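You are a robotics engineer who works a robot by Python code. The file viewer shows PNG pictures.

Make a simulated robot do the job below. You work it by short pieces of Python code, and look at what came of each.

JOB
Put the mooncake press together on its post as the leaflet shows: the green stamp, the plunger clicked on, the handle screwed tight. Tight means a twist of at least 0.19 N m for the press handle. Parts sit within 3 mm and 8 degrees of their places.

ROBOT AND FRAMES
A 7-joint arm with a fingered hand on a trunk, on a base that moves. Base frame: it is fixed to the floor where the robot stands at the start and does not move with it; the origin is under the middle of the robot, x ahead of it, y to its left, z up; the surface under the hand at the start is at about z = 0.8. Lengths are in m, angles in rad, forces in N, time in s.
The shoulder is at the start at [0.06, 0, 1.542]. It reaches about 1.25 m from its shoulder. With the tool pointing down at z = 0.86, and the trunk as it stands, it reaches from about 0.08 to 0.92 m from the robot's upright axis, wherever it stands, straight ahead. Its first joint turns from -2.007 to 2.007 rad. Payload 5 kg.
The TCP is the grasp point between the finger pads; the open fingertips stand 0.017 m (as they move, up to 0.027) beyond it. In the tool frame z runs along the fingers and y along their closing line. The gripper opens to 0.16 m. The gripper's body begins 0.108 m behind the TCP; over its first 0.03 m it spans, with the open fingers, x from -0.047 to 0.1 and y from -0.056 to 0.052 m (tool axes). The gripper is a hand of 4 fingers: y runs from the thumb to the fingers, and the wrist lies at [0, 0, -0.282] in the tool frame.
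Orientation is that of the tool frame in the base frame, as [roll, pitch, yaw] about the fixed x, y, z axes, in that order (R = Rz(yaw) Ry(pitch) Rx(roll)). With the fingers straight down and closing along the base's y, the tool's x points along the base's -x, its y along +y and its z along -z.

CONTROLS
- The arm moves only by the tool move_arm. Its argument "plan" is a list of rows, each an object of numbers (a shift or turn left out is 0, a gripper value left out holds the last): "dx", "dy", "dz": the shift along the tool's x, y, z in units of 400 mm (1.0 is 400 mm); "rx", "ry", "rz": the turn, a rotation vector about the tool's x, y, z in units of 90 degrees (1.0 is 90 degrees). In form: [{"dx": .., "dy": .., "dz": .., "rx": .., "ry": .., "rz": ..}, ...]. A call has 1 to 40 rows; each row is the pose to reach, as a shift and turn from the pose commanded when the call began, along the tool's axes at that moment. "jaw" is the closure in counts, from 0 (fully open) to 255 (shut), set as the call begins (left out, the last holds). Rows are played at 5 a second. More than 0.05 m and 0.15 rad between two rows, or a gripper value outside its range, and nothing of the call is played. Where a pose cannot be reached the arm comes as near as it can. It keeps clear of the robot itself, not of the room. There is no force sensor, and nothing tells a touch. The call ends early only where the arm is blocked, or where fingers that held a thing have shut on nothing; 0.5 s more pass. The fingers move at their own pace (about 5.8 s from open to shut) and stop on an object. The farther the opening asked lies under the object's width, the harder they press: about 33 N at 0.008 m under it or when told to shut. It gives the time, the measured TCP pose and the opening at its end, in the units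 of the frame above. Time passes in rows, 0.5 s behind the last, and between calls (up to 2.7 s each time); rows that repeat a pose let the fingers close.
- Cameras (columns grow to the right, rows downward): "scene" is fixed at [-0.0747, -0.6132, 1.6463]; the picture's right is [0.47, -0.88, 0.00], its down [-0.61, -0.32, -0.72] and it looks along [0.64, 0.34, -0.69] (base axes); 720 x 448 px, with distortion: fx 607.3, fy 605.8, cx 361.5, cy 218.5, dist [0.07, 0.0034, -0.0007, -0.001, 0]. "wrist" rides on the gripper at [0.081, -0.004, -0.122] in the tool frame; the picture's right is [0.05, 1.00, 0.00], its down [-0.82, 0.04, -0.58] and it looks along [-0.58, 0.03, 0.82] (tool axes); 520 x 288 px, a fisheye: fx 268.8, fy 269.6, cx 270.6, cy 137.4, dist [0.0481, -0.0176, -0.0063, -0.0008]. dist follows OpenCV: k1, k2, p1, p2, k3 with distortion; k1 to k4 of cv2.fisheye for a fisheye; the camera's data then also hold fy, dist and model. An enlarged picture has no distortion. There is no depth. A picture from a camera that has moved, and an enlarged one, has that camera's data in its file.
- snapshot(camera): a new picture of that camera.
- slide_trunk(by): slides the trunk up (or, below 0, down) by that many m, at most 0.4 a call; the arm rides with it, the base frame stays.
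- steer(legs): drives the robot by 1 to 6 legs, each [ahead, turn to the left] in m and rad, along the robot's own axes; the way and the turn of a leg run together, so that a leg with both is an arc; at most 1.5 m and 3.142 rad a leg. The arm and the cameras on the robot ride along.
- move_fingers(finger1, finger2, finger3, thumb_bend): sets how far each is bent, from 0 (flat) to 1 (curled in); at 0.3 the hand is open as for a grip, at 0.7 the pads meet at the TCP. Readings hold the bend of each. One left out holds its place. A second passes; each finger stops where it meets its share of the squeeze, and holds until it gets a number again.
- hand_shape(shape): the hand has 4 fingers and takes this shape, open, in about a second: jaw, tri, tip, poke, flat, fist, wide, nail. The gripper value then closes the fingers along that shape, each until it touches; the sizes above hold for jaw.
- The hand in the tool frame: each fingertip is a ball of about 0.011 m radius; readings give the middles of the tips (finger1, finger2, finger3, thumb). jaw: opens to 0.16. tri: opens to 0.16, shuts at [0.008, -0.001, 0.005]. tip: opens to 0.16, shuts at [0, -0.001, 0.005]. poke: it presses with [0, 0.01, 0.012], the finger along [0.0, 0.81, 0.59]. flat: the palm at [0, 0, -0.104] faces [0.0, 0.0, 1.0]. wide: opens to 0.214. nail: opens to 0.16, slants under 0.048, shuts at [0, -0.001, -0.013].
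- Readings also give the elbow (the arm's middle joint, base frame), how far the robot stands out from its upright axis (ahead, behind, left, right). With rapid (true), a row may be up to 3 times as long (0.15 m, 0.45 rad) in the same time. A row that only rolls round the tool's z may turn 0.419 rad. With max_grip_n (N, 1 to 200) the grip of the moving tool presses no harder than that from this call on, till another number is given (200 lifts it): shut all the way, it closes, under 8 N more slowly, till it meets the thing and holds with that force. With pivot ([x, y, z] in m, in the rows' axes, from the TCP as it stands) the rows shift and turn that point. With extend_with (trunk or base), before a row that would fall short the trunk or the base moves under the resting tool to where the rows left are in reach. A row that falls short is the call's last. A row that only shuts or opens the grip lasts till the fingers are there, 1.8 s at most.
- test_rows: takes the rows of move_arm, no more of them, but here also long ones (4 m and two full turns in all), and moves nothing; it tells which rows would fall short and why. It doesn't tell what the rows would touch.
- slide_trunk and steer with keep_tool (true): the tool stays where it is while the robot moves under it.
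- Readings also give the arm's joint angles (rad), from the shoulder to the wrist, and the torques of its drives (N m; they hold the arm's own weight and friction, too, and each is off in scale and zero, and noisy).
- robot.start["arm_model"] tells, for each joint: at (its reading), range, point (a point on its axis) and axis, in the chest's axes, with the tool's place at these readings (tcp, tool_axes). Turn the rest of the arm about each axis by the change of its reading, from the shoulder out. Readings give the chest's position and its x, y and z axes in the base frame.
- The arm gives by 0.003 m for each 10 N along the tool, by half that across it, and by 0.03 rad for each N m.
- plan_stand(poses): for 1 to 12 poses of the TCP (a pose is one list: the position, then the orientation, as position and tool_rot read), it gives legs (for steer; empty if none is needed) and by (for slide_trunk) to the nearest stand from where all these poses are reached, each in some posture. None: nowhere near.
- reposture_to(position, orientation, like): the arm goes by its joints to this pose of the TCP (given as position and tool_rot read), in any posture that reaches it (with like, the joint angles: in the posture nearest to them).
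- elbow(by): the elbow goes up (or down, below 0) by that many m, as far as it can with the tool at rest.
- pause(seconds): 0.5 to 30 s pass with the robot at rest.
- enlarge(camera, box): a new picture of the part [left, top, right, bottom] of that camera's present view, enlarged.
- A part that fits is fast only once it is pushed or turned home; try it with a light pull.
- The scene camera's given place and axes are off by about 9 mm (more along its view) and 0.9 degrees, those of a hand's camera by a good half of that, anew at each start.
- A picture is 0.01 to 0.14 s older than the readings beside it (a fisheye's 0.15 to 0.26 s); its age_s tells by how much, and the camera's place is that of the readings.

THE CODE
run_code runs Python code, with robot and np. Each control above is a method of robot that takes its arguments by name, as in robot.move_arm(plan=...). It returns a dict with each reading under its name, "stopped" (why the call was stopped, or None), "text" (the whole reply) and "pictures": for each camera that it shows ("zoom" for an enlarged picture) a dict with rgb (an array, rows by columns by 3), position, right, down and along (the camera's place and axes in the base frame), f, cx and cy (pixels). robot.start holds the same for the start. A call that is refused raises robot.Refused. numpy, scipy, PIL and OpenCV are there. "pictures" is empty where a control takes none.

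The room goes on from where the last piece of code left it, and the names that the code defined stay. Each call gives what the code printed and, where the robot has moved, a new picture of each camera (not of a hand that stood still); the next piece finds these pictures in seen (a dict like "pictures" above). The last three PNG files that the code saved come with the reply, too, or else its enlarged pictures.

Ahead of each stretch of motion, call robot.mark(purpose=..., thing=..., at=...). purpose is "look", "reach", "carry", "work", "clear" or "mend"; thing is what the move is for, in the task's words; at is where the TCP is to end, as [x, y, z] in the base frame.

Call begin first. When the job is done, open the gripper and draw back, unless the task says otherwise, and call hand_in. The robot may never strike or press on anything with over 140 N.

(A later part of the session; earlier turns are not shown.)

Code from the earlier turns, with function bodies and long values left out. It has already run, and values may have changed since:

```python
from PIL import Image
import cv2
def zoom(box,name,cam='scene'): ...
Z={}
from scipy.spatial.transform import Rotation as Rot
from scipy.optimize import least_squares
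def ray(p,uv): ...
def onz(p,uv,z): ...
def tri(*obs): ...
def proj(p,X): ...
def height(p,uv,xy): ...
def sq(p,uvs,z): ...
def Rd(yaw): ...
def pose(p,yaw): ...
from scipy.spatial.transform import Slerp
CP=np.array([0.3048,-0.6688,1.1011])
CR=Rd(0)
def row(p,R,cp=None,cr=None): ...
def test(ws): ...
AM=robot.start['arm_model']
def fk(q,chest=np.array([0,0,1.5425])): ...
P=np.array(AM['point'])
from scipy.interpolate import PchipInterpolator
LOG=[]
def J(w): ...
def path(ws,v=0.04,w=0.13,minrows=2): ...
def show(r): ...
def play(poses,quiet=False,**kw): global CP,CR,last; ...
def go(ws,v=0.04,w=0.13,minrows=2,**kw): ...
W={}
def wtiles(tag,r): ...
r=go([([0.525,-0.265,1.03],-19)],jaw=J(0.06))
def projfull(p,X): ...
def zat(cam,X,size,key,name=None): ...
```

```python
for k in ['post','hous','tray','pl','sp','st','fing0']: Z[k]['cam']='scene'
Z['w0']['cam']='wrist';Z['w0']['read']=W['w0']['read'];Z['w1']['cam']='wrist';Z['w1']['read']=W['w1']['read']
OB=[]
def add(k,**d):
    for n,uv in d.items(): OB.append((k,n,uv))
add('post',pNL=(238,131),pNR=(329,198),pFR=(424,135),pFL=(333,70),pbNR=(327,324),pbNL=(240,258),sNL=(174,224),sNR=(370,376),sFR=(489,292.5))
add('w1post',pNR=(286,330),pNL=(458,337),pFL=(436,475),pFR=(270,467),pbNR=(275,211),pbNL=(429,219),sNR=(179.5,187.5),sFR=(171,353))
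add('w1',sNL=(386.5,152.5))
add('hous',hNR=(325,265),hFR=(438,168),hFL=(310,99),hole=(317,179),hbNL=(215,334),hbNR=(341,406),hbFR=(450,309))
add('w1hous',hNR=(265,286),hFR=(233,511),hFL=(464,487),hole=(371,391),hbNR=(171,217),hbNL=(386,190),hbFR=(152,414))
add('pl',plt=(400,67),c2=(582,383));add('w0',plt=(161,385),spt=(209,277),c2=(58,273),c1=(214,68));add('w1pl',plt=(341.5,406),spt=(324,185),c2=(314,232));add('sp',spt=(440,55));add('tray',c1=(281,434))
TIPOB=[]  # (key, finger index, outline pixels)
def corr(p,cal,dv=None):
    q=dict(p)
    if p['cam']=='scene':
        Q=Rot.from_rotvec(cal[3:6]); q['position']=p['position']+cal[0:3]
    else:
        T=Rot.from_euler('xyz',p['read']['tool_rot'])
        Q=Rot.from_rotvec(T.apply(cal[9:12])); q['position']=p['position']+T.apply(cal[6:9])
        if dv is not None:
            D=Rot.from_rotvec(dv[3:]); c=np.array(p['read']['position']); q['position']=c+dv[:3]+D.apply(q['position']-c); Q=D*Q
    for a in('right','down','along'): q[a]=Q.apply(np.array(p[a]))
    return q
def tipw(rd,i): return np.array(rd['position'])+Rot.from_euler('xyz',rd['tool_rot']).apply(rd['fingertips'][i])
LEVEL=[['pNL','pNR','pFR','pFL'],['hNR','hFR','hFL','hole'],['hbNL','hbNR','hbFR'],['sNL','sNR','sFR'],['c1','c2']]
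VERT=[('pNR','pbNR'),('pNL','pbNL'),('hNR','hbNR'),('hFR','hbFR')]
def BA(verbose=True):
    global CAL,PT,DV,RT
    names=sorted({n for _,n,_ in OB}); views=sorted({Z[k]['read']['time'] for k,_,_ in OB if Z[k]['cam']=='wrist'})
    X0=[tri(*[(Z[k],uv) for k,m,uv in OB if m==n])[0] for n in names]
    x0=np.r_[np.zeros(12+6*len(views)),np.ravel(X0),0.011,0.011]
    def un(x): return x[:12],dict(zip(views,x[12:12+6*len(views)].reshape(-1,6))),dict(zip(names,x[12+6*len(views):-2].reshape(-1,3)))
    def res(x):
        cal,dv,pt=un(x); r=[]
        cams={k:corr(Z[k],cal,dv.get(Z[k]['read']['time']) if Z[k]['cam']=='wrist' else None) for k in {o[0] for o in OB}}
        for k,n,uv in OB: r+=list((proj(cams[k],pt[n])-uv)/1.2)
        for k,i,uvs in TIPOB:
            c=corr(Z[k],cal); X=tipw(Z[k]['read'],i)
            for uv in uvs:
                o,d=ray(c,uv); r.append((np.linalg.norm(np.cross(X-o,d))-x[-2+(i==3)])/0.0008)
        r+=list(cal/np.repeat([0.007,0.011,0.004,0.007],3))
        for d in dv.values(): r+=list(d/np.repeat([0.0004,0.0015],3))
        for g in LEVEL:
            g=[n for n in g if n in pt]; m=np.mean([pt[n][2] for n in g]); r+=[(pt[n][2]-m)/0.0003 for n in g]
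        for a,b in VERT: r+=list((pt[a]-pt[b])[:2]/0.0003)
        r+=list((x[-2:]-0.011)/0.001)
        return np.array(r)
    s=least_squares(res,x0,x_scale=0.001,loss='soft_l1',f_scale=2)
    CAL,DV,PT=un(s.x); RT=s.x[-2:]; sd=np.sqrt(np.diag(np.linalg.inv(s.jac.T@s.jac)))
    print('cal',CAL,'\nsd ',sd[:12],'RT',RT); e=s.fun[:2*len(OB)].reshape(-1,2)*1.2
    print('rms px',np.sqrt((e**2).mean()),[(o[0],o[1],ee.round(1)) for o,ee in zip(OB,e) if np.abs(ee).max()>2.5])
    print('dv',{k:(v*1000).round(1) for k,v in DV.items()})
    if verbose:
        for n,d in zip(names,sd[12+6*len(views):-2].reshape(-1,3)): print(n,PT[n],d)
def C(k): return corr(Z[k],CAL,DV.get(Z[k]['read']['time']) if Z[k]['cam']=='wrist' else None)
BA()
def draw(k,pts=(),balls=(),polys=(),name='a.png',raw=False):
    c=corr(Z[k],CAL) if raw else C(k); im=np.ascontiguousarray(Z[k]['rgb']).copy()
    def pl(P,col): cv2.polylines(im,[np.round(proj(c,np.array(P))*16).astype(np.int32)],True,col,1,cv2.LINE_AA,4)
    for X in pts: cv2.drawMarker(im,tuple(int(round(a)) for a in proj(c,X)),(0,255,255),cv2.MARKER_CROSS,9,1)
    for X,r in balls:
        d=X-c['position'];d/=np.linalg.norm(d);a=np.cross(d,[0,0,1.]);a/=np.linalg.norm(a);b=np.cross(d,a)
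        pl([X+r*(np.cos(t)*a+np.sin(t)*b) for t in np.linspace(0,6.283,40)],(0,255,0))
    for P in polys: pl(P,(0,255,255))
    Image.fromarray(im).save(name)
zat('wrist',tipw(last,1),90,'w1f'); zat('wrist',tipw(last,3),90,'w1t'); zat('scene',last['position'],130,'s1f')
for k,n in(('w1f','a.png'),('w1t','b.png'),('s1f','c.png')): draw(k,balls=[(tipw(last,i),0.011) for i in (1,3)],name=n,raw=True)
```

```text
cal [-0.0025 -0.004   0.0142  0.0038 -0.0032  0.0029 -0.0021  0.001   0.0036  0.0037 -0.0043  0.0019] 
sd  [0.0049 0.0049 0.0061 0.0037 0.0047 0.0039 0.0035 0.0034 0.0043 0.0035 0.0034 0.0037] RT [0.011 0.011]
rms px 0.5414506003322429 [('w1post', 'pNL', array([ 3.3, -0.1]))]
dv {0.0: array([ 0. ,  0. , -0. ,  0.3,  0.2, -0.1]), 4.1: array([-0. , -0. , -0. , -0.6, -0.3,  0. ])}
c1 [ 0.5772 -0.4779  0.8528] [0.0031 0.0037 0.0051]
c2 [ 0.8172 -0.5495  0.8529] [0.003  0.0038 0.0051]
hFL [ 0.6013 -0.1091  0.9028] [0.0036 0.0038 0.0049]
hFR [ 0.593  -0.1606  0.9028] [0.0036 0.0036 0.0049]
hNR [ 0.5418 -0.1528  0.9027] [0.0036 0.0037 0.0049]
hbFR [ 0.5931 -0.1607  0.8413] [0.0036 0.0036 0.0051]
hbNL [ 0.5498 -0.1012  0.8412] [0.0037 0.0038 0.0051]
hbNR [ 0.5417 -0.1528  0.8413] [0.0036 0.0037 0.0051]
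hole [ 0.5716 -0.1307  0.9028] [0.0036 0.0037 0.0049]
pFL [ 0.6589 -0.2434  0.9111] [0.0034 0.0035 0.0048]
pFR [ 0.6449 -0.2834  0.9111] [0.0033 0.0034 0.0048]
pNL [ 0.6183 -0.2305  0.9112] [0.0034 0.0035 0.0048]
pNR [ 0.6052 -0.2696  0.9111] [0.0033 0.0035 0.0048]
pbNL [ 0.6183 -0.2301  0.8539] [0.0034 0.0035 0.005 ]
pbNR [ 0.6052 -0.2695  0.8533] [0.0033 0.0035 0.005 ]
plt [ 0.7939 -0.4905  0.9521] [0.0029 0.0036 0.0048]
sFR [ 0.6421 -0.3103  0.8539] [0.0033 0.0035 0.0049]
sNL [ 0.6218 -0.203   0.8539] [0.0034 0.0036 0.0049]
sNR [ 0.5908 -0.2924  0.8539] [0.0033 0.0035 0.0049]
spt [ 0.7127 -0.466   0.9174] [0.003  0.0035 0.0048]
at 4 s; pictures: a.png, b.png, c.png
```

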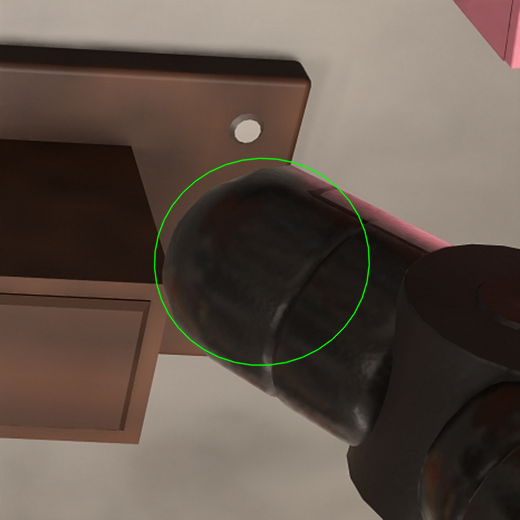

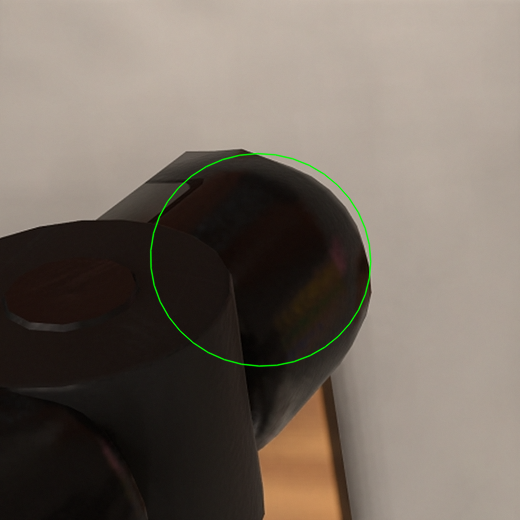

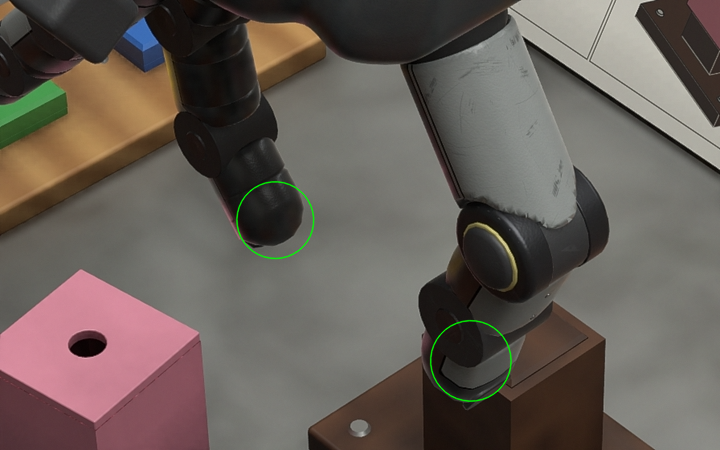

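```python
OB=[o for o in OB if not(o[0]=='w1post' and o[1]=='pNL')]; add('w1post',pNL=(461.5,337))
TIPOB=[('w1f',1,[(163,275),(172,235),(200,197),(240,175),(178,325)]),('w1t',3,[(371,285),(360,225),(330,188),(290,165),(355,340)]),('s1f',1,[(304,213),(297,234),(275,246),(233,213)])]
BA()
zbd=PT['c1'][2]
P=sq(C('st'),[(264,203),(340,263),(443,209),(368,150)],zbd+0.0095)
print('leaflet',onz(corr(dict(robot.start['pictures']['scene'],cam='scene'),CAL),(320,129),zbd-0.011))
```

```text
cal [-0.0019 -0.0062  0.0111  0.0048 -0.0024  0.0028 -0.003   0.0011  0.0074  0.0045 -0.0036  0.0038] 
sd  [0.0036 0.0039 0.0048 0.0035 0.0042 0.0038 0.001  0.0008 0.0016 0.0032 0.0033 0.0031] RT [0.0107 0.0116]
rms px 0.364584210469868 []
dv {0.0: array([-0. ,  0. , -0. ,  0.1,  0.4, -0.1]), 4.1: array([ 0. , -0.2, -0.1, -0.6, -0.4, -0. ])}
c1 [ 0.5777 -0.4792  0.8488] [0.0015 0.0015 0.0025]
c2 [ 0.8175 -0.5509  0.8488] [0.0018 0.002  0.0024]
hFL [ 0.6026 -0.1097  0.8982] [0.0015 0.0011 0.0019]
hFR [ 0.5943 -0.1612  0.8982] [0.0014 0.0009 0.0018]
hNR [ 0.543  -0.1534  0.8982] [0.0012 0.001  0.0018]
hbFR [ 0.5943 -0.1613  0.8366] [0.0014 0.0009 0.0021]
hbNL [ 0.551  -0.1016  0.8365] [0.0014 0.0012 0.0021]
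hbNR [ 0.5429 -0.1534  0.8366] [0.0013 0.001  0.0021]
hole [ 0.5728 -0.1312  0.8982] [0.0014 0.0011 0.0019]
pFL [ 0.6601 -0.2443  0.9066] [0.0013 0.0008 0.0016]
pFR [ 0.646  -0.2844  0.9065] [0.0013 0.0008 0.0016]
pNL [ 0.6197 -0.231   0.9066] [0.0012 0.0008 0.0016]
pNR [ 0.6063 -0.2705  0.9065] [0.0011 0.0008 0.0016]
pbNL [ 0.6197 -0.2308  0.8489] [0.0012 0.0008 0.002 ]
pbNR [ 0.6062 -0.2704  0.8486] [0.0012 0.0008 0.0019]
plt [ 0.7945 -0.4919  0.9479] [0.0015 0.0016 0.0021]
sFR [ 0.643  -0.3113  0.8495] [0.0013 0.001  0.0018]
sNL [ 0.6228 -0.2039  0.8494] [0.0014 0.001  0.0019]
sNR [ 0.5917 -0.2934  0.8494] [0.0012 0.0009 0.0018]
spt [ 0.7134 -0.4673  0.9131] [0.0014 0.0014 0.0019]
 c [0.7056 0.0034 0.8583] len [0.0442 0.0436 0.0442 0.0444] ang [-109.4314  -20.4931   69.5784  159.5865]
leaflet [0.9148 0.0185 0.8378]
at 4 s; pictures: none, as the robot has not moved
```

```python
robot.mark(purpose='reach',thing='green stamp',at=[0.7056,0.0034,0.867])
r=go([([0.66,-0.05,0.975],-20),([0.7056,0.0044,0.905],-20)])
zat('wrist',[0.7056,0.0034,0.857],120,'w2st','a.png')
zat('wrist',[0.63,0.032,0.857],110,'w2y','b.png')
zat('scene',[0.7056,0.0034,0.875],120,'s2','c.png')
wtiles('w2',r)
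```

```text
t 6.8 stop None pos [0.7054, 0.0046, 0.9033] err mm [-0.2  0.2 -1.7] rot err deg [-0.1   0.16 -0.03] w 0.0611
  tips [[0.0301, 0.1227, -0.0131], [-0.0006, 0.0399, 0.0062], [-0.0301, 0.1228, -0.013], [0.0, -0.0429, 0.0041]] bend [0.02, 0.55, 0.02, 0.54]
  q [0.204, 1.351, 0.272, 1.58, 2.251, -0.347, 2.641] tau [-2.29, -45.67, 5.45, -3.08, -0.05, 0.23, -0.23] chest [0.0001, 0.0006, 1.5422]
at 7 s; pictures: scene, wrist, a.png, b.png, c.png
```

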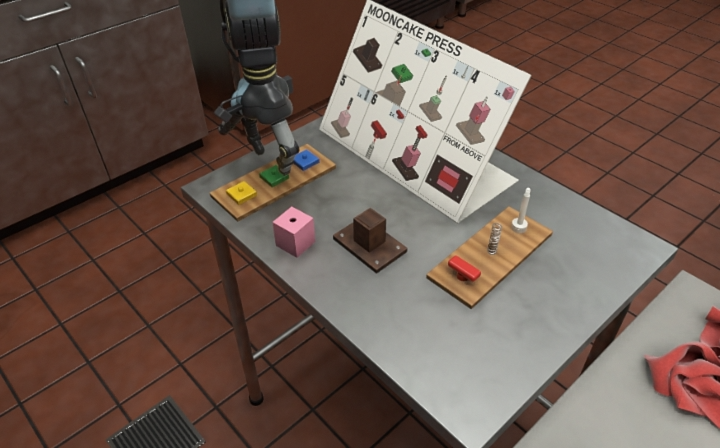

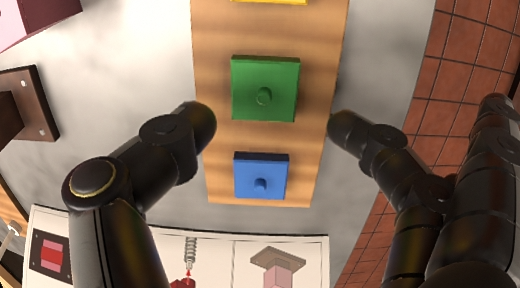

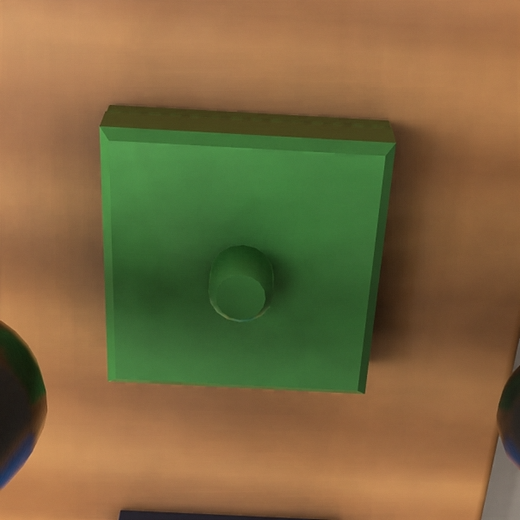

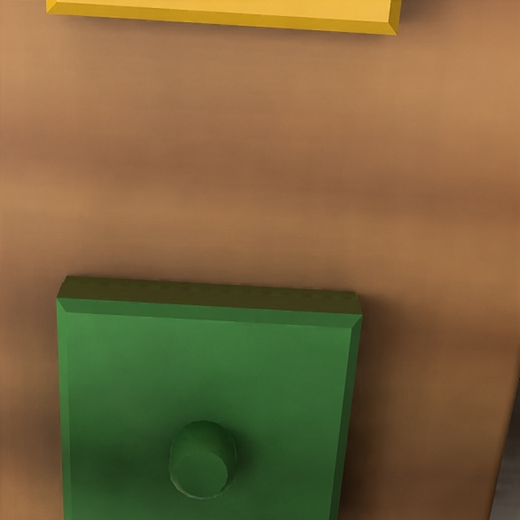

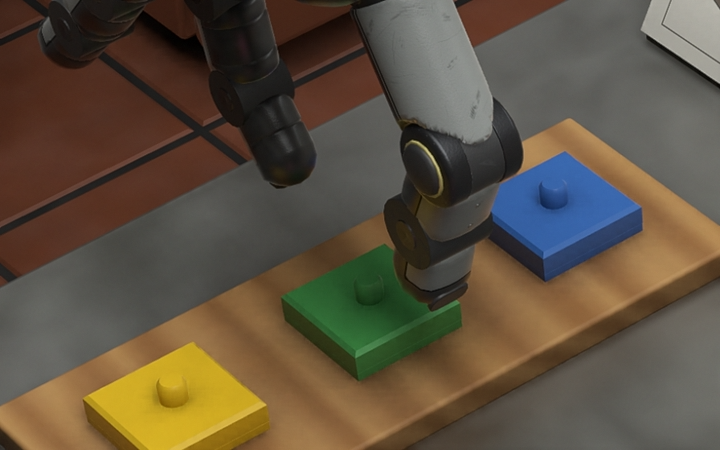

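```python
add('w2st',gNR=(100,127),gNL=(396,143),gFR=(108,380),gFL=(366,393),gbNR=(110,105),gbNL=(389,121))
add('st',gNL=(264,203),gNR=(340,263),gFR=(443,209),gFL=(368,150),gbNR=(341,284),gbNL=(267,223))
add('s2',gNL=(281.5,298),gNR=(358,358),gbNR=(360,379),gbNL=(284,318))
TIPOB.append(('s2',1,[(316,155),(311,173),(298,183),(259,170)]))
BA()
zat('wrist',PT['sNL'],80,'w2post','a.png')
zat('wrist',[0.781,-0.025,0.857],90,'w2b','b.png')
draw('s2',balls=[(tipw(last,i),0.011) for i in (1,3)],name='c.png',raw=True)
```

```text
cal [-0.0001 -0.0017  0.0123  0.0014  0.0001  0.0002 -0.0039  0.0013  0.0084  0.0058 -0.0026  0.0036] 
sd  [0.003  0.0019 0.0043 0.0023 0.0034 0.0021 0.0008 0.0008 0.0013 0.0029 0.0032 0.0027] RT [0.0107 0.0117]
rms px 0.397365794233493 []
dv {0.0: array([ 0. ,  0. ,  0. ,  0.3,  0.1, -0.2]), 4.1: array([-0. , -0.2, -0.2, -0.5, -0. , -0.3]), 6.8: array([ 0.1, -0.1,  0.1, -0.2,  0. ,  0.4])}
c1 [ 0.5786 -0.4791  0.8471] [0.0014 0.0015 0.0022]
c2 [ 0.818  -0.5514  0.8471] [0.0017 0.0018 0.0022]
gFL [0.7326 0.0138 0.8582] [0.0009 0.0006 0.0013]
gFR [ 0.7168 -0.0276  0.8587] [0.0008 0.0007 0.0011]
gNL [0.691  0.029  0.8588] [0.0008 0.0006 0.0012]
gNR [ 0.6758 -0.0123  0.8589] [0.0008 0.0006 0.0011]
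gbNL [0.6904 0.0288 0.8502] [0.0008 0.0006 0.0012]
gbNR [ 0.6757 -0.0119  0.8495] [0.0008 0.0006 0.0011]
hFL [ 0.6028 -0.1103  0.8973] [0.0014 0.001  0.0016]
hFR [ 0.5944 -0.1617  0.8973] [0.0013 0.0008 0.0016]
hNR [ 0.5433 -0.1538  0.8973] [0.0011 0.0009 0.0016]
hbFR [ 0.5945 -0.1618  0.8355] [0.0013 0.0009 0.0018]
hbNL [ 0.5513 -0.1022  0.8355] [0.0012 0.0011 0.0018]
hbNR [ 0.5432 -0.1538  0.8355] [0.0011 0.0009 0.0018]
hole [ 0.5731 -0.1318  0.8973] [0.0012 0.001  0.0016]
pFL [ 0.6602 -0.2446  0.9055] [0.0012 0.0007 0.0014]
pFR [ 0.6462 -0.2846  0.9055] [0.0012 0.0008 0.0014]
pNL [ 0.6199 -0.2313  0.9055] [0.0011 0.0007 0.0014]
pNR [ 0.6066 -0.2707  0.9055] [0.0011 0.0007 0.0014]
pbNL [ 0.62   -0.2311  0.8477] [0.0011 0.0007 0.0017]
pbNR [ 0.6065 -0.2707  0.8475] [0.0011 0.0008 0.0017]
plt [ 0.795  -0.4921  0.9464] [0.0015 0.0015 0.0018]
sFR [ 0.6432 -0.3116  0.8483] [0.0012 0.0009 0.0016]
sNL [ 0.623  -0.2043  0.8483] [0.0012 0.0009 0.0016]
sNR [ 0.592  -0.2936  0.8483] [0.0011 0.0008 0.0016]
spt [ 0.7137 -0.4675  0.9118] [0.0013 0.0014 0.0017]
at 7 s; pictures: a.png, b.png, c.png
```

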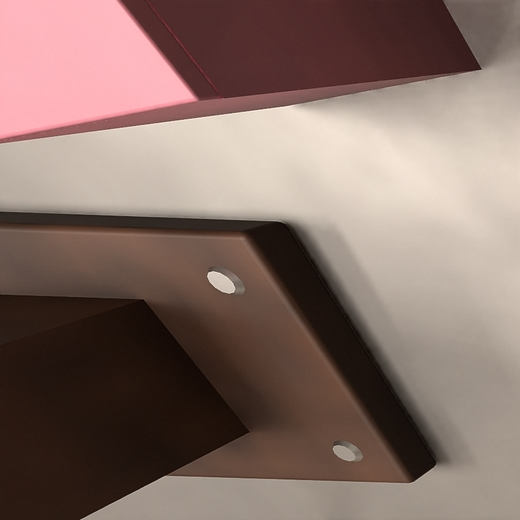

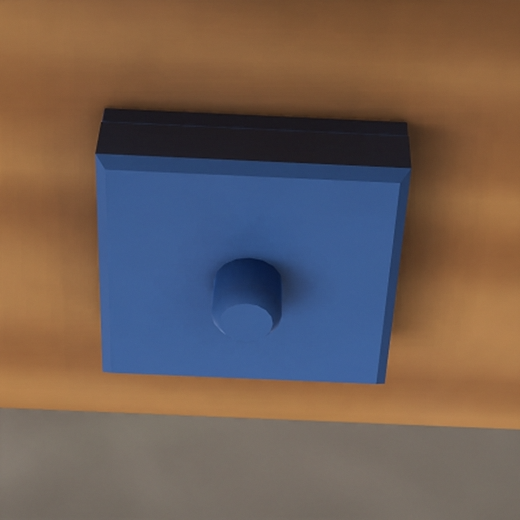

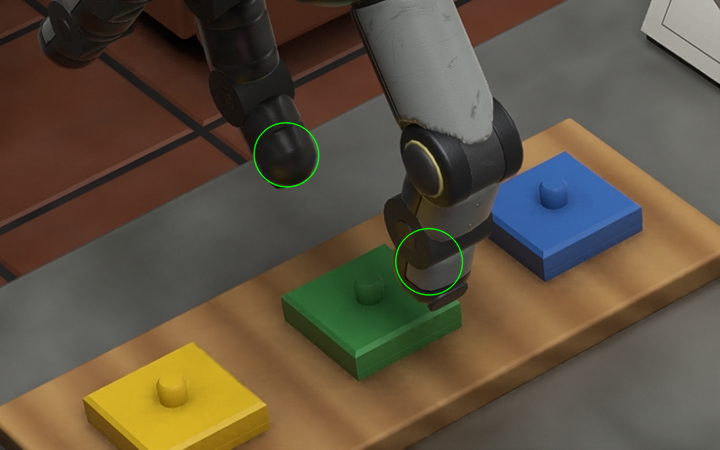

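```python
add('w2post',sNL=(221,280),pbNL=(144,299),hFL=(196,99))
add('w2b',bNR=(95,154),bNL=(411,169),bFR=(103,372),bFL=(385,383),bbNR=(105,108),bbNL=(407,123))
add('st',bNL=(450,107),bNR=(526,164),bFR=(624,113),bbNR=(527,185),bbNL=(451,127))
LEVEL+= [['gNL','gNR','gFR','bNL','bNR','bFR'],['gbNL','gbNR','bbNL','bbNR']]
OB=[o for o in OB if o[1] not in('bFL',)]
T0=TIPOB; TIPOB=[]; BA(False); print(PT['gbNR'],PT['gNR'],PT['pNR'],PT['hbNR'],PT['pbNR'])
draw('s2',balls=[(tipw(last,i),0.011) for i in (0,1,3)],name='a.png',raw=True)
TIPOB=T0; BA(False); print(PT['gbNR'],PT['gNR'],PT['pNR'],PT['hbNR'],PT['pbNR'])
Z['fing0']['read']=W['w0']['read']
draw('fing0',balls=[(tipw(W['w0']['read'],i),0.011) for i in (0,1,2)],name='b.png',raw=True)
zat('wrist',[0.83,-0.1,0.9],130,'w2leaf','c.png')
```

```text
cal [ 0.0009 -0.0018  0.0168  0.0011  0.0007  0.0016 -0.0029  0.0005  0.004   0.0044 -0.0037  0.0023] 
sd  [0.0039 0.004  0.0051 0.0025 0.0026 0.0022 0.0033 0.0031 0.0045 0.0023 0.0027 0.002 ] RT [0.011 0.011]
rms px 0.4350310258688993 []
dv {0.0: array([0. , 0.1, 0. , 0.5, 0.2, 0.2]), 4.1: array([-0. , -0.2, -0.1, -0.9,  0.1,  0. ]), 6.8: array([ 0. ,  0.1,  0. ,  0.1, -0.2, -0.3])}
[ 0.6744 -0.0118  0.8544] [ 0.6746 -0.0122  0.8637] [ 0.6054 -0.2707  0.9108] [ 0.5418 -0.1542  0.8413] [ 0.6053 -0.2707  0.8529]
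cal [ 0.0017 -0.0016  0.012   0.0015  0.0009  0.0009 -0.004   0.0013  0.0086  0.0049 -0.003   0.0035] 
sd  [0.0022 0.0017 0.0026 0.002  0.0024 0.0017 0.0007 0.0007 0.0012 0.0021 0.0027 0.0017] RT [0.0107 0.0118]
rms px 0.429883179307912 []
dv {0.0: array([0. , 0.1, 0. , 0.5, 0.1, 0.1]), 4.1: array([-0.1, -0.3, -0.1, -1.1,  0.2, -0. ]), 6.8: array([ 0.1, -0. , -0. ,  0.2, -0.2, -0.2])}
[ 0.6757 -0.0117  0.8495] [ 0.6759 -0.0121  0.8587] [ 0.6064 -0.2707  0.9059] [ 0.5429 -0.1541  0.8364] [ 0.6063 -0.2707  0.8481]
at 7 s; pictures: a.png, b.png, c.png
```

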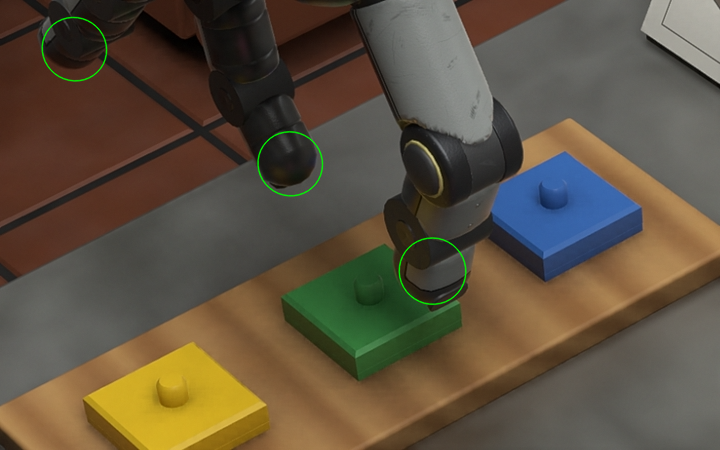

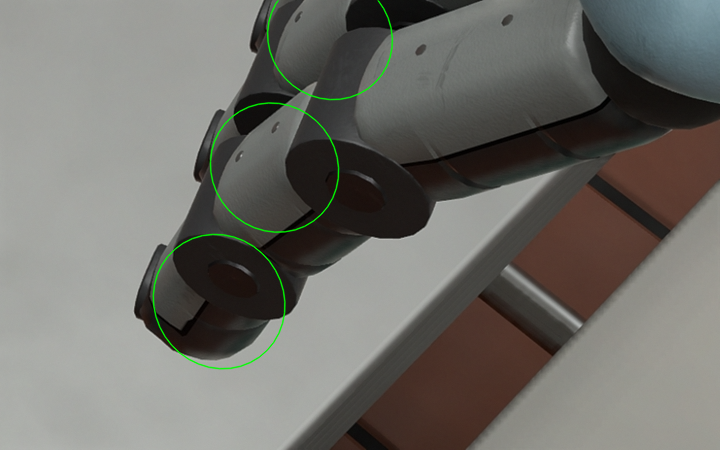

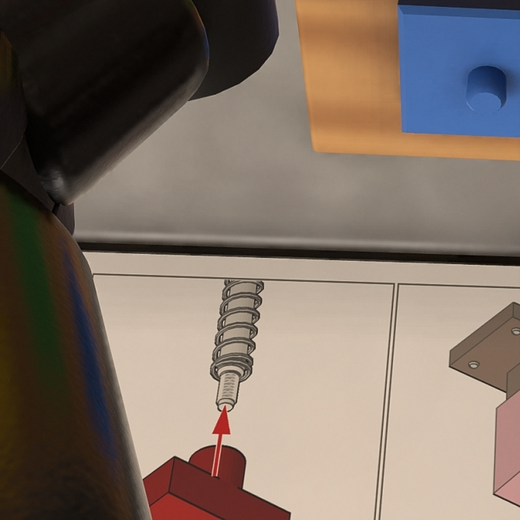

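```python
G=np.mean([PT[n] for n in('gNL','gNR','gFL','gFR')],0); PC=np.mean([PT[n] for n in('pNL','pNR','pFL','pFR')],0)
def yawof(NL,NR,FR,FL):
    a=(FL-NL)+(FR-NR); b=(NL-NR)+(FL-FR); return np.degrees(np.arctan2(a[1]-b[0],a[0]+b[1]))
gy=yawof(*[PT['g'+n] for n in('NL','NR','FR','FL')]); py=yawof(*[PT['p'+n] for n in('NL','NR','FR','FL')])
print(G,gy,PC,py)
robot.mark(purpose='reach',thing='green stamp',at=[G[0],G[1],0.869])
r=go([([G[0],G[1],0.885],gy),([G[0],G[1],0.870],gy)],v=0.012)
zat('wrist',G,200,'w3','a.png')
zat('scene',G,120,'s3','b.png')
```

```text
[0.7041 0.0009 0.8586] -20.40999365351617 [ 0.633  -0.2578  0.9059] -18.909558265075418
t 8.2 stop None pos [0.7044, 0.0006, 0.8703] err mm [ 0.2916 -0.2786  0.3   ] rot err deg [0.15 0.31 0.32] w 0.0611
  tips [[0.0301, 0.1227, -0.0131], [-0.0006, 0.0399, 0.0062], [-0.0301, 0.1228, -0.013], [0.0, -0.0429, 0.0041]] bend [0.02, 0.55, 0.02, 0.54]
  q [0.201, 1.412, 0.26, 1.527, 2.241, -0.33, 2.635] tau [-0.44, -42.82, 5.75, -3.48, -0.24, 0.27, -0.27] chest [-0.0002, 0.0006, 1.5423]
at 8 s; pictures: scene, wrist, a.png, b.png
```

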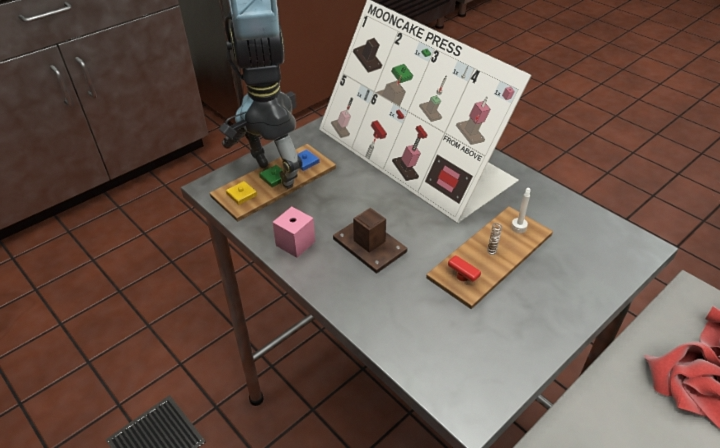

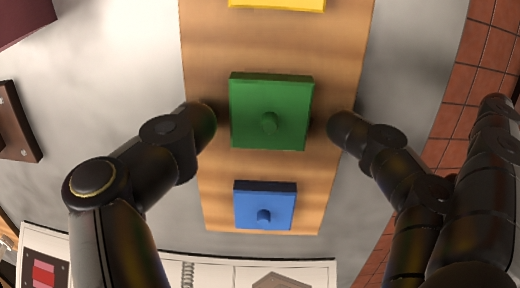

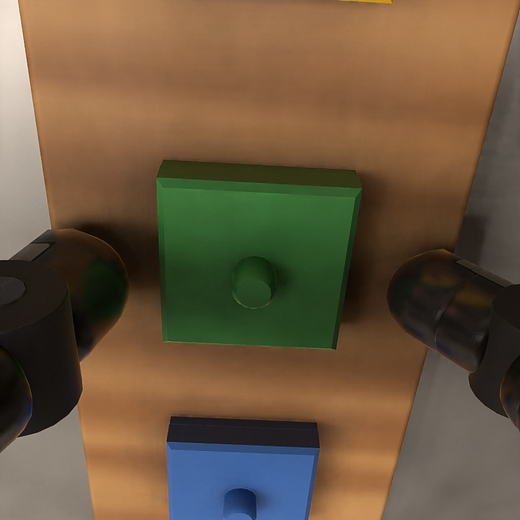

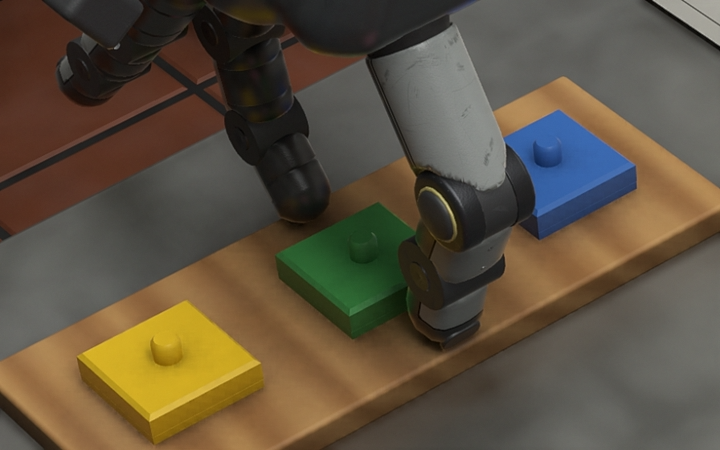

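```python
add('w3',gNR=(157,177),gNL=(362,188),gFR=(163,341),gFL=(337,349),gbNR=(164,160),gbNL=(356,171),bNR=(167,442),bNL=(320,448),bbNR=(171,417),bbNL=(317,423))
def pnp(k):
    ob=[(n,uv) for kk,n,uv in OB if kk==k]
    s=least_squares(lambda d:np.r_[np.ravel([proj(corr(Z[k],CAL,d),PT[n])-uv for n,uv in ob]),d[3:]/0.004],np.zeros(6),x_scale=0.001)
    return s.x*1000,np.abs(s.fun).max()
print(pnp('w3'))
rd=last;T=Rot.from_euler('xyz',rd['tool_rot']); print('stamp in tool',T.inv().apply(G-rd['position']))
zat('scene',tipw(last,3),60,'tmp','a.png')
zat('wrist',tipw(last,3),90,'tmp','b.png')
zat('wrist',tipw(last,1),90,'tmp','c.png')
```

```text
(array([0.559 , 0.8735, 0.0022, 0.3519, 0.3755, 1.1686]), np.float64(0.9258905757702394))
stamp in tool [0.0003 0.0002 0.0117]
at 8 s; pictures: a.png, b.png, c.png
```

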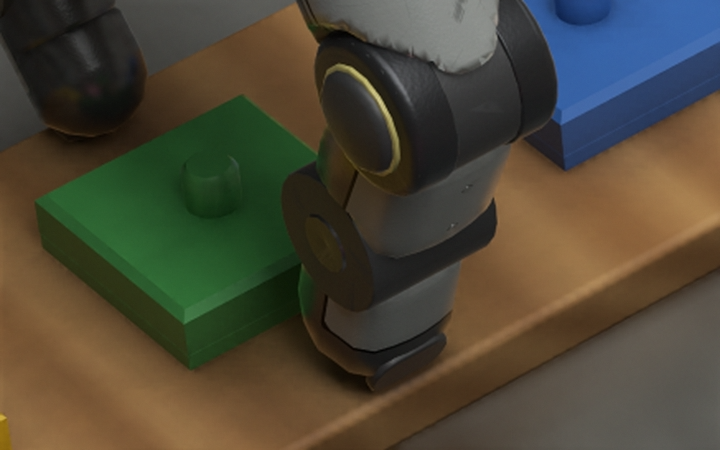

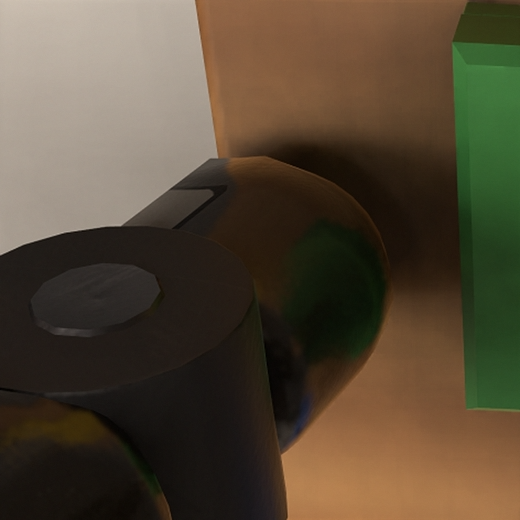

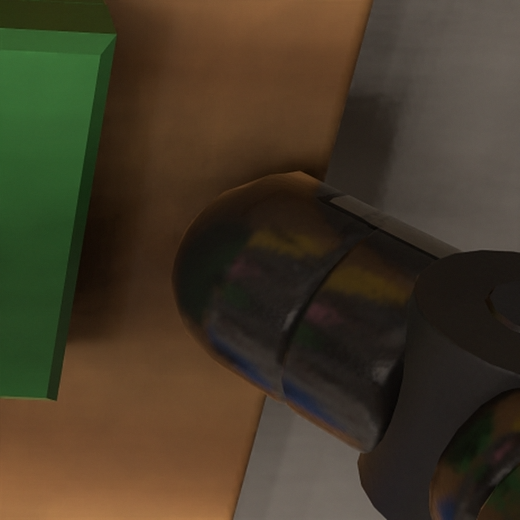

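```python
robot.mark(purpose='reach',thing='green stamp',at=list(CP))
r=play([(CP,CR)],jaw=255,max_grip_n=10)
zat('wrist',G,160,'w4','a.png')
zat('scene',G,120,'s4','b.png')
print(r['text'])
```

```text
t 10.1 stop None pos [0.7044, 0.0002, 0.8702] err mm [ 0.2916 -0.6786  0.2   ] rot err deg [-0.28  0.17 -0.14] w 0.0403
  tips [[0.0302, 0.1128, -0.0055], [-0.0005, 0.0303, 0.0059], [-0.0299, 0.1108, -0.0036], [0.0007, -0.0323, 0.0033]] bend [0.12, 0.61, 0.13, 0.6]
  q [0.197, 1.412, 0.258, 1.525, 2.244, -0.333, 2.642] tau [-2.14, -43.58, 7.12, -2.87, -0.06, 0.65, -0.59] chest [-0.0001, 0.0006, 1.5422]
time: 10.1
position: [0.7044, 0.0002, 0.8702]
tool_rot: [-3.136, -0.001, 2.783]
grip_width: 0.0403
shape: tip
bend: [0.12, 0.61, 0.13, 0.6]
fingertips: [[0.0302, 0.1128, -0.0055], [-0.0005, 0.0303, 0.0059], [-0.0299, 0.1108, -0.0036], [0.0007, -0.0323, 0.0033]]
joint angles: [0.197, 1.412, 0.258, 1.525, 2.244, -0.333, 2.642]
joint torques: [-2.14, -43.58, 7.12, -2.87, -0.06, 0.65, -0.59]
elbow: [0.5496, -0.0866, 1.5812]
joints allow a turn about the tool's z of: [0.698, -5.934]
trunk travel left (down, up): [-0.897, 0.093]
robot x, y, heading: [-0.0019, 0.0005, 0.001]
stands out: [0.787, 0.31, 0.35, 0.35]
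chest position: [-0.0001, 0.0006, 1.5422]
chest axes: [[1.0, 0.0, 0.0], [0.0, 1.0, 0.0], [0.0, 0.0, 1.0]]
at 10 s; pictures: scene, wrist, a.png, b.png
```

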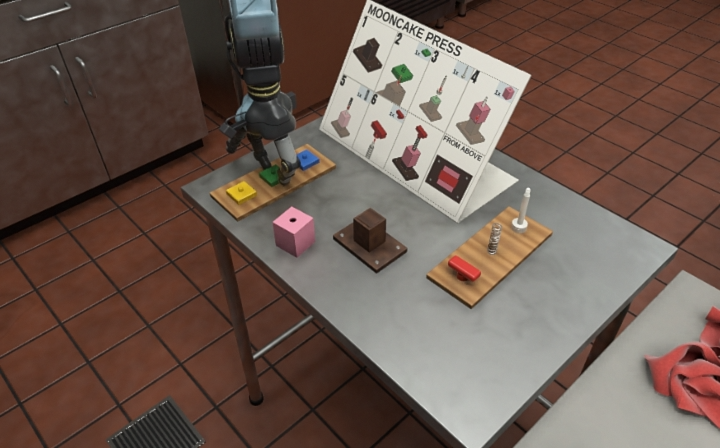

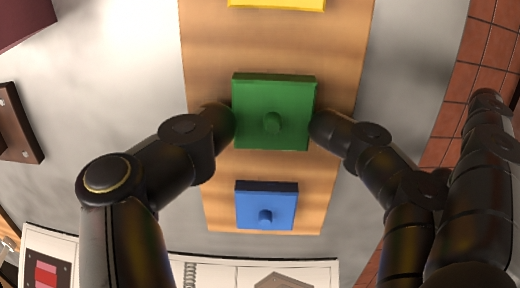

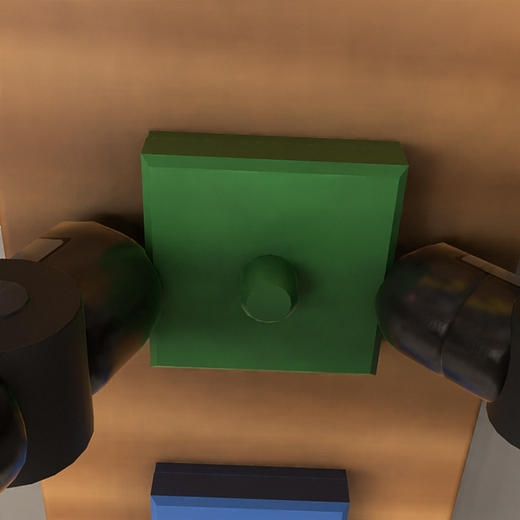

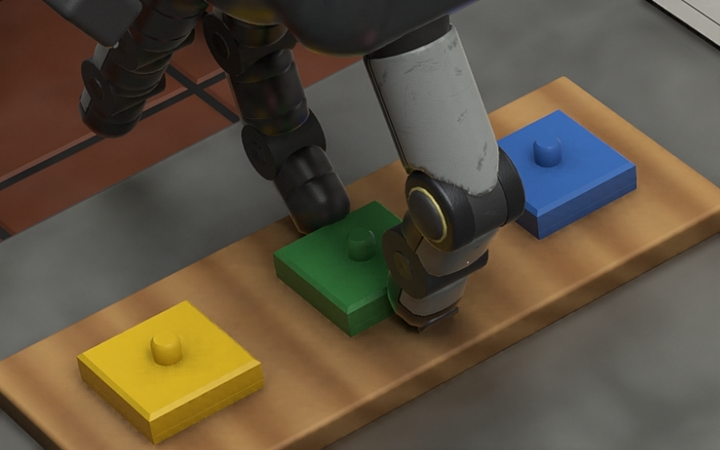

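```python
robot.mark(purpose='carry',thing='green stamp',at=[PC[0],PC[1],0.928])
r=go([(CP+[0,0,0.012],gy)],v=0.006)
zat('wrist',G+[0,0,0.01],160,'w5','a.png')
zat('scene',G+[0,0,0.01],120,'s5','b.png')
```

```text
t 11.4 stop None pos [0.7039, -0.0, 0.8819] err mm [-0.2084 -0.8786 -0.1   ] rot err deg [ 0.01  0.3  -0.14] w 0.038
  tips [[0.031, 0.0959, 0.0043], [-0.0005, 0.0303, 0.0059], [-0.0297, 0.106, 0.0001], [0.0001, -0.0309, 0.0042]] bend [0.26, 0.61, 0.16, 0.61]
  q [0.202, 1.389, 0.262, 1.548, 2.246, -0.333, 2.642] tau [-1.69, -44.66, 5.91, -4.01, 0.01, 0.15, -0.4] chest [0.0001, 0.0005, 1.5422]
at 11 s; pictures: scene, wrist, a.png, b.png
```

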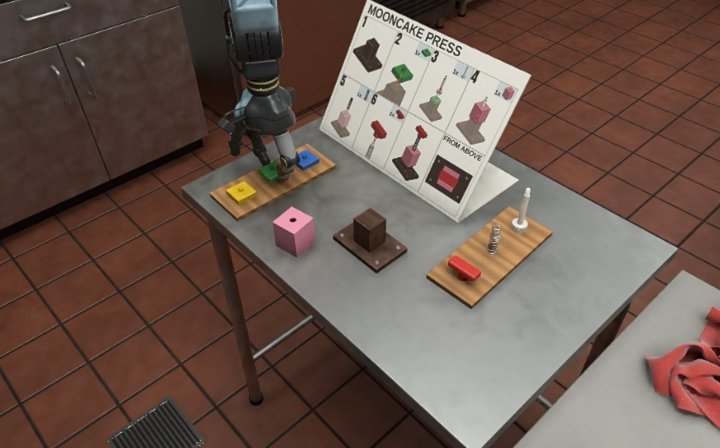

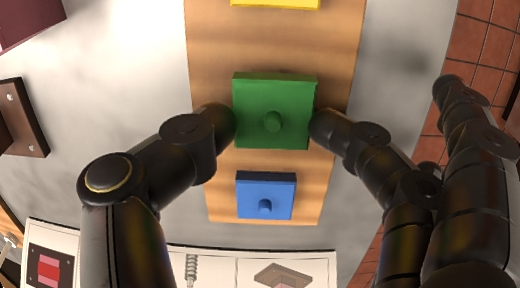

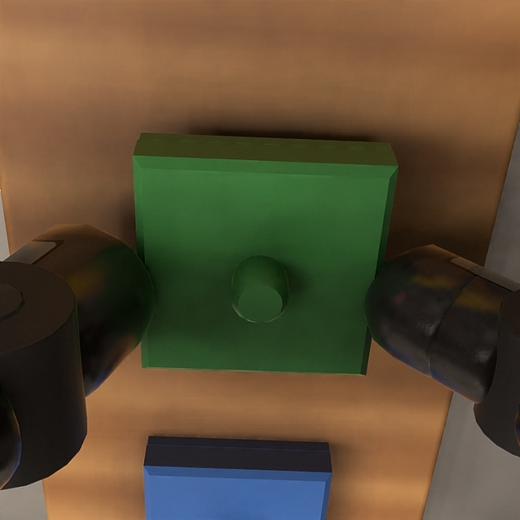

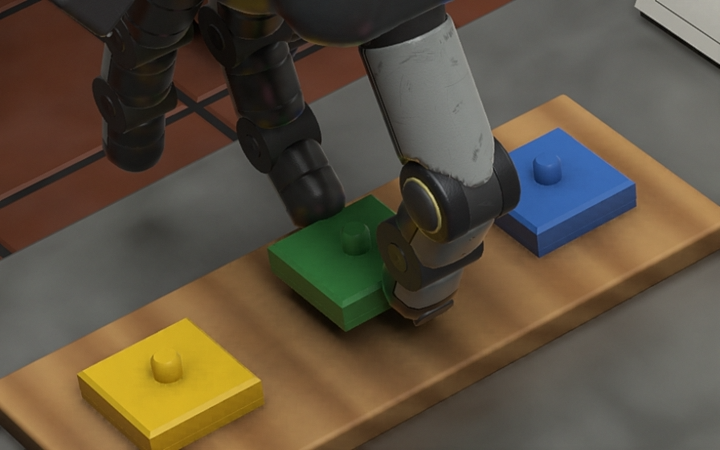

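```python
h=0.022
SM=dict(NR=(-h,-h,0.0093),NL=(-h,h,0.0093),FR=(h,-h,0.0093),FL=(h,h,0.0093),bNR=(-h,-h+.0002,0),bNL=(-h,h-.0002,0),bFR=(h,-h,0))
def fitpose(M,obs,p0,y0):
    def res(x):
        R=Rot.from_rotvec(x[3:])*Rot.from_euler('z',y0,degrees=True)
        return np.ravel([proj(C(k),x[:3]+R.apply(M[n]))-uv for k,d in obs.items() for n,uv in d.items()])
    s=least_squares(res,np.r_[p0,0,0,0],x_scale=0.001); R=Rot.from_rotvec(s.x[3:])*Rot.from_euler('z',y0,degrees=True)
    rd=Z[list(obs)[0]]['read'];T=Rot.from_euler('xyz',rd['tool_rot'])
    print('pos',s.x[:3],'rpy',R.as_euler('xyz',degrees=True).round(1),'maxres',np.abs(s.fun).max().round(1),'in tool',T.inv().apply(s.x[:3]-rd['position']))
    return s.x[:3],R
fitpose(SM,{'w3':dict(NR=(157,177),NL=(362,188),FR=(163,341),FL=(337,349),bNR=(164,160),bNL=(356,171))},G,gy)
fitpose(SM,{'w4':dict(NR=(141,153),NL=(408,165),FR=(151,366),FL=(376,375),bNR=(150,131),bNL=(401,142)),'s4':dict(NL=(274,253),NR=(350,313),bNR=(352,334),bNL=(276,273))},G,gy)
fitpose(SM,{'w5':dict(NR=(133,155),NL=(398,166),FR=(142,367),FL=(366,375),bNR=(141,133),bNL=(391,144)),'s5':dict(NL=(268,248),NR=(344,310),bNR=(346,331),bNL=(271,268))},G,gy)
for k in('w4','w5'): print(Z[k]['f'],Z[k]['cx'],Z[k]['cy'])
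```

```text
pos [0.7035 0.0001 0.8493] rpy [  0.3  -0.1 -20.3] maxres 0.6 in tool [ 0.0005 -0.0008  0.021 ]
pos [0.7046 0.0021 0.85  ] rpy [  0.4   0.4 -20.1] maxres 1.1 in tool [0.0005 0.002  0.0202]
pos [0.7031 0.0012 0.8619] rpy [  0.5  -0.  -20.1] maxres 2.1 in tool [0.001  0.0009 0.02  ]
814.8 261.9 332.0
814.2 251.3 335.4
at 11 s; pictures: none, as the robot has not moved
```

```python
ty=py-0.3
tp=PC-Rd(ty).apply([0.0008,0.0007,0])
robot.mark(purpose='carry',thing='green stamp',at=[tp[0],tp[1],0.927])
r=go([([CP[0]-0.003,CP[1]-0.012,0.92],gy),([0.67,-0.12,0.958],ty),([tp[0]+0.002,tp[1]+0.008,0.955],ty),([tp[0],tp[1],0.934],ty)],v=0.025)
zat('wrist',PC+[0,0,0.005],150,'w6','a.png')
zat('scene',PC+[0,0,0.005],110,'s6','b.png')
```

```text
t 12.3 stop stopped in row 3: the held thing left the tool; the commanded pose is now the measured one pos [0.7017, -0.0082, 0.9123] err mm [ 68.1548 250.5061 -21.7   ] rot err deg [ 0.13  0.26 -1.34] w 0.0175
  tips [[0.0305, 0.1231, -0.0128], [0.0, 0.0177, 0.0064], [-0.0301, 0.1206, -0.0116], [0.0007, -0.0217, 0.0041]] bend [0.02, 0.66, 0.04, 0.65]
  q [0.225, 1.332, 0.271, 1.602, 2.248, -0.34, 2.634] tau [-0.83, -45.06, 5.14, -3.67, 0.08, 0.2, -0.36] chest [0.0013, 0.0008, 1.5421]
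time: 12.3
position: [0.7017, -0.0082, 0.9123]
tool_rot: [3.141, -0.005, 2.783]
grip_width: 0.0175
shape: tip
bend: [0.02, 0.66, 0.04, 0.65]
fingertips: [[0.0305, 0.1231, -0.0128], [0.0, 0.0177, 0.0064], [-0.0301, 0.1206, -0.0116], [0.0007, -0.0217, 0.0041]]
joint angles: [0.225, 1.332, 0.271, 1.602, 2.248, -0.34, 2.634]
joint torques: [-0.83, -45.06, 5.14, -3.67, 0.08, 0.2, -0.36]
elbow: [0.5434, -0.1001, 1.6192]
joints allow a turn about the tool's z of: [0.873, -5.934]
trunk travel left (down, up): [-0.897, 0.093]
robot x, y, heading: [-0.0019, 0.0005, 0.001]
stands out: [0.788, 0.31, 0.35, 0.35]
chest position: [0.0013, 0.0008, 1.5421]
chest axes: [[1.0, 0.0, -0.0004], [0.0, 1.0, -0.0001], [0.0004, 0.0001, 1.0]]
stopped in row 3: the held thing left the tool; the commanded pose is now the measured one
at 13 s; pictures: scene, wrist, a.png, b.png
```

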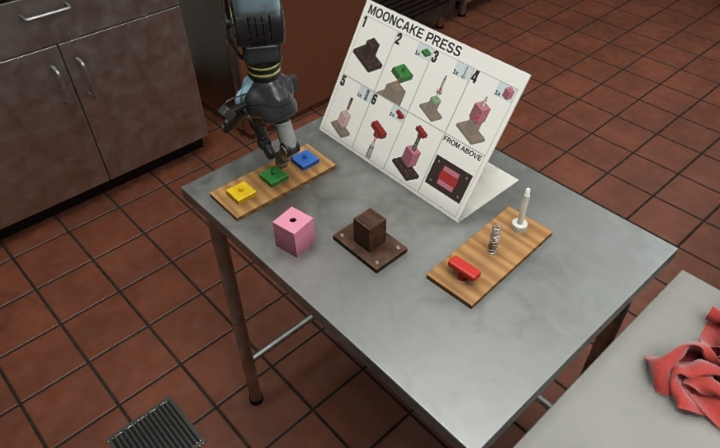

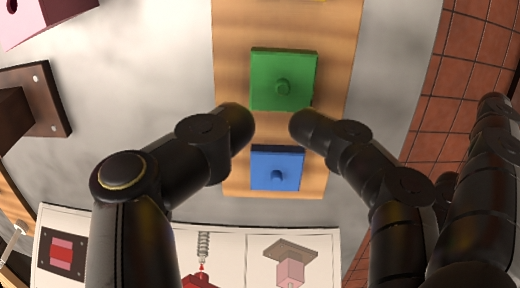

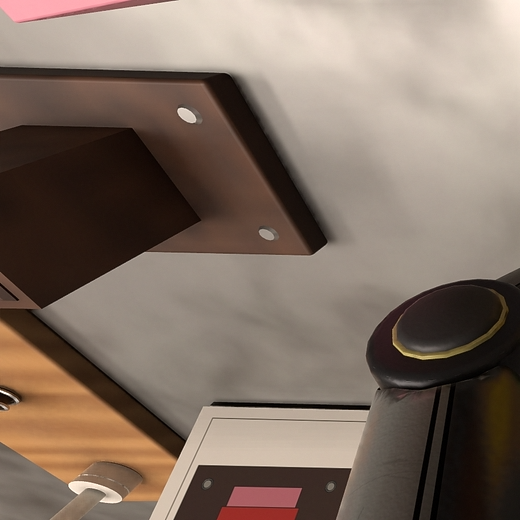

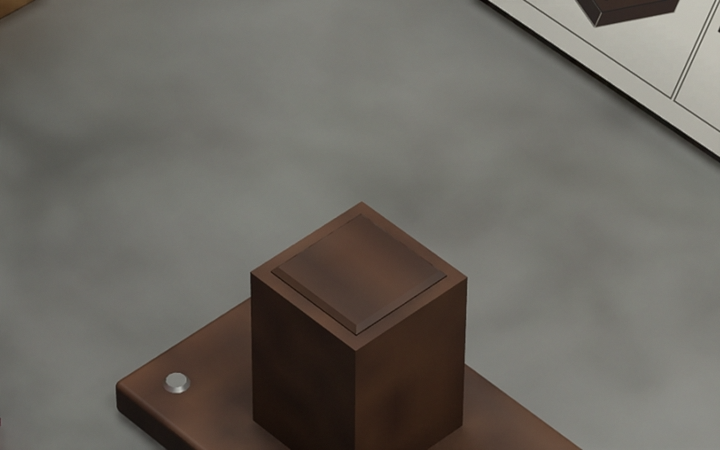

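```python
def sync(r):
    global CP,CR
    CP=np.array(r['position']); CR=Rot.from_euler('xyz',r['tool_rot'])
sync(last)
_play=play
def play(poses,quiet=False,**kw):
    r=_play(poses,quiet,**kw)
    if r['stopped'] and 'measured' in r['stopped']: sync(r)
    return r
robot.mark(purpose='mend',thing='green stamp',at=[G[0],G[1],0.86])
last=robot.hand_shape(shape='nail'); show(last)
r=go([([G[0],G[1],0.895],gy)],v=0.003,jaw=J(0.048))
if r['grip_width']>0.052:
    r=play([(CP,CR)],jaw=J(0.048))
zat('wrist',G+[0,0,0.015],200,'w7','a.png')
zat('scene',G+[0,0,0.02],120,'s7','b.png')
```

```text
t 13.4 stop None pos [0.7013, -0.0084, 0.9125] err mm [-0.4 -0.2  0.2] rot err deg [-0.12  0.04  0.  ] w 0.1599
  tips [[0.0302, 0.1224, -0.0124], [-0.0002, 0.0859, 0.008], [-0.03, 0.1225, -0.0122], [0.0009, -0.0879, 0.0063]] bend [0.03, 0.32, 0.03, 0.31]
  q [0.225, 1.332, 0.272, 1.602, 2.248, -0.342, 2.634] tau [-1.14, -46.64, 5.33, -4.25, -0.04, 0.29, -0.31] chest [0.0008, 0.0007, 1.5422]
t 17.8 stop None pos [0.7042, 0.0007, 0.8948] err mm [ 0.0916 -0.1786 -0.2   ] rot err deg [ 0.01  0.3  -0.14] w 0.0486
  tips [[0.0302, 0.1224, -0.0124], [0.0006, 0.0345, -0.0115], [-0.03, 0.1225, -0.0122], [0.0003, -0.0367, -0.0138]] bend [0.03, 0.62, 0.03, 0.45]
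  q [0.208, 1.367, 0.267, 1.567, 2.248, -0.34, 2.642] tau [-1.39, -44.41, 5.8, -3.02, 0.0, 0.31, -0.41] chest [0.0008, 0.0007, 1.5422]
at 18 s; pictures: scene, wrist, a.png, b.png
```

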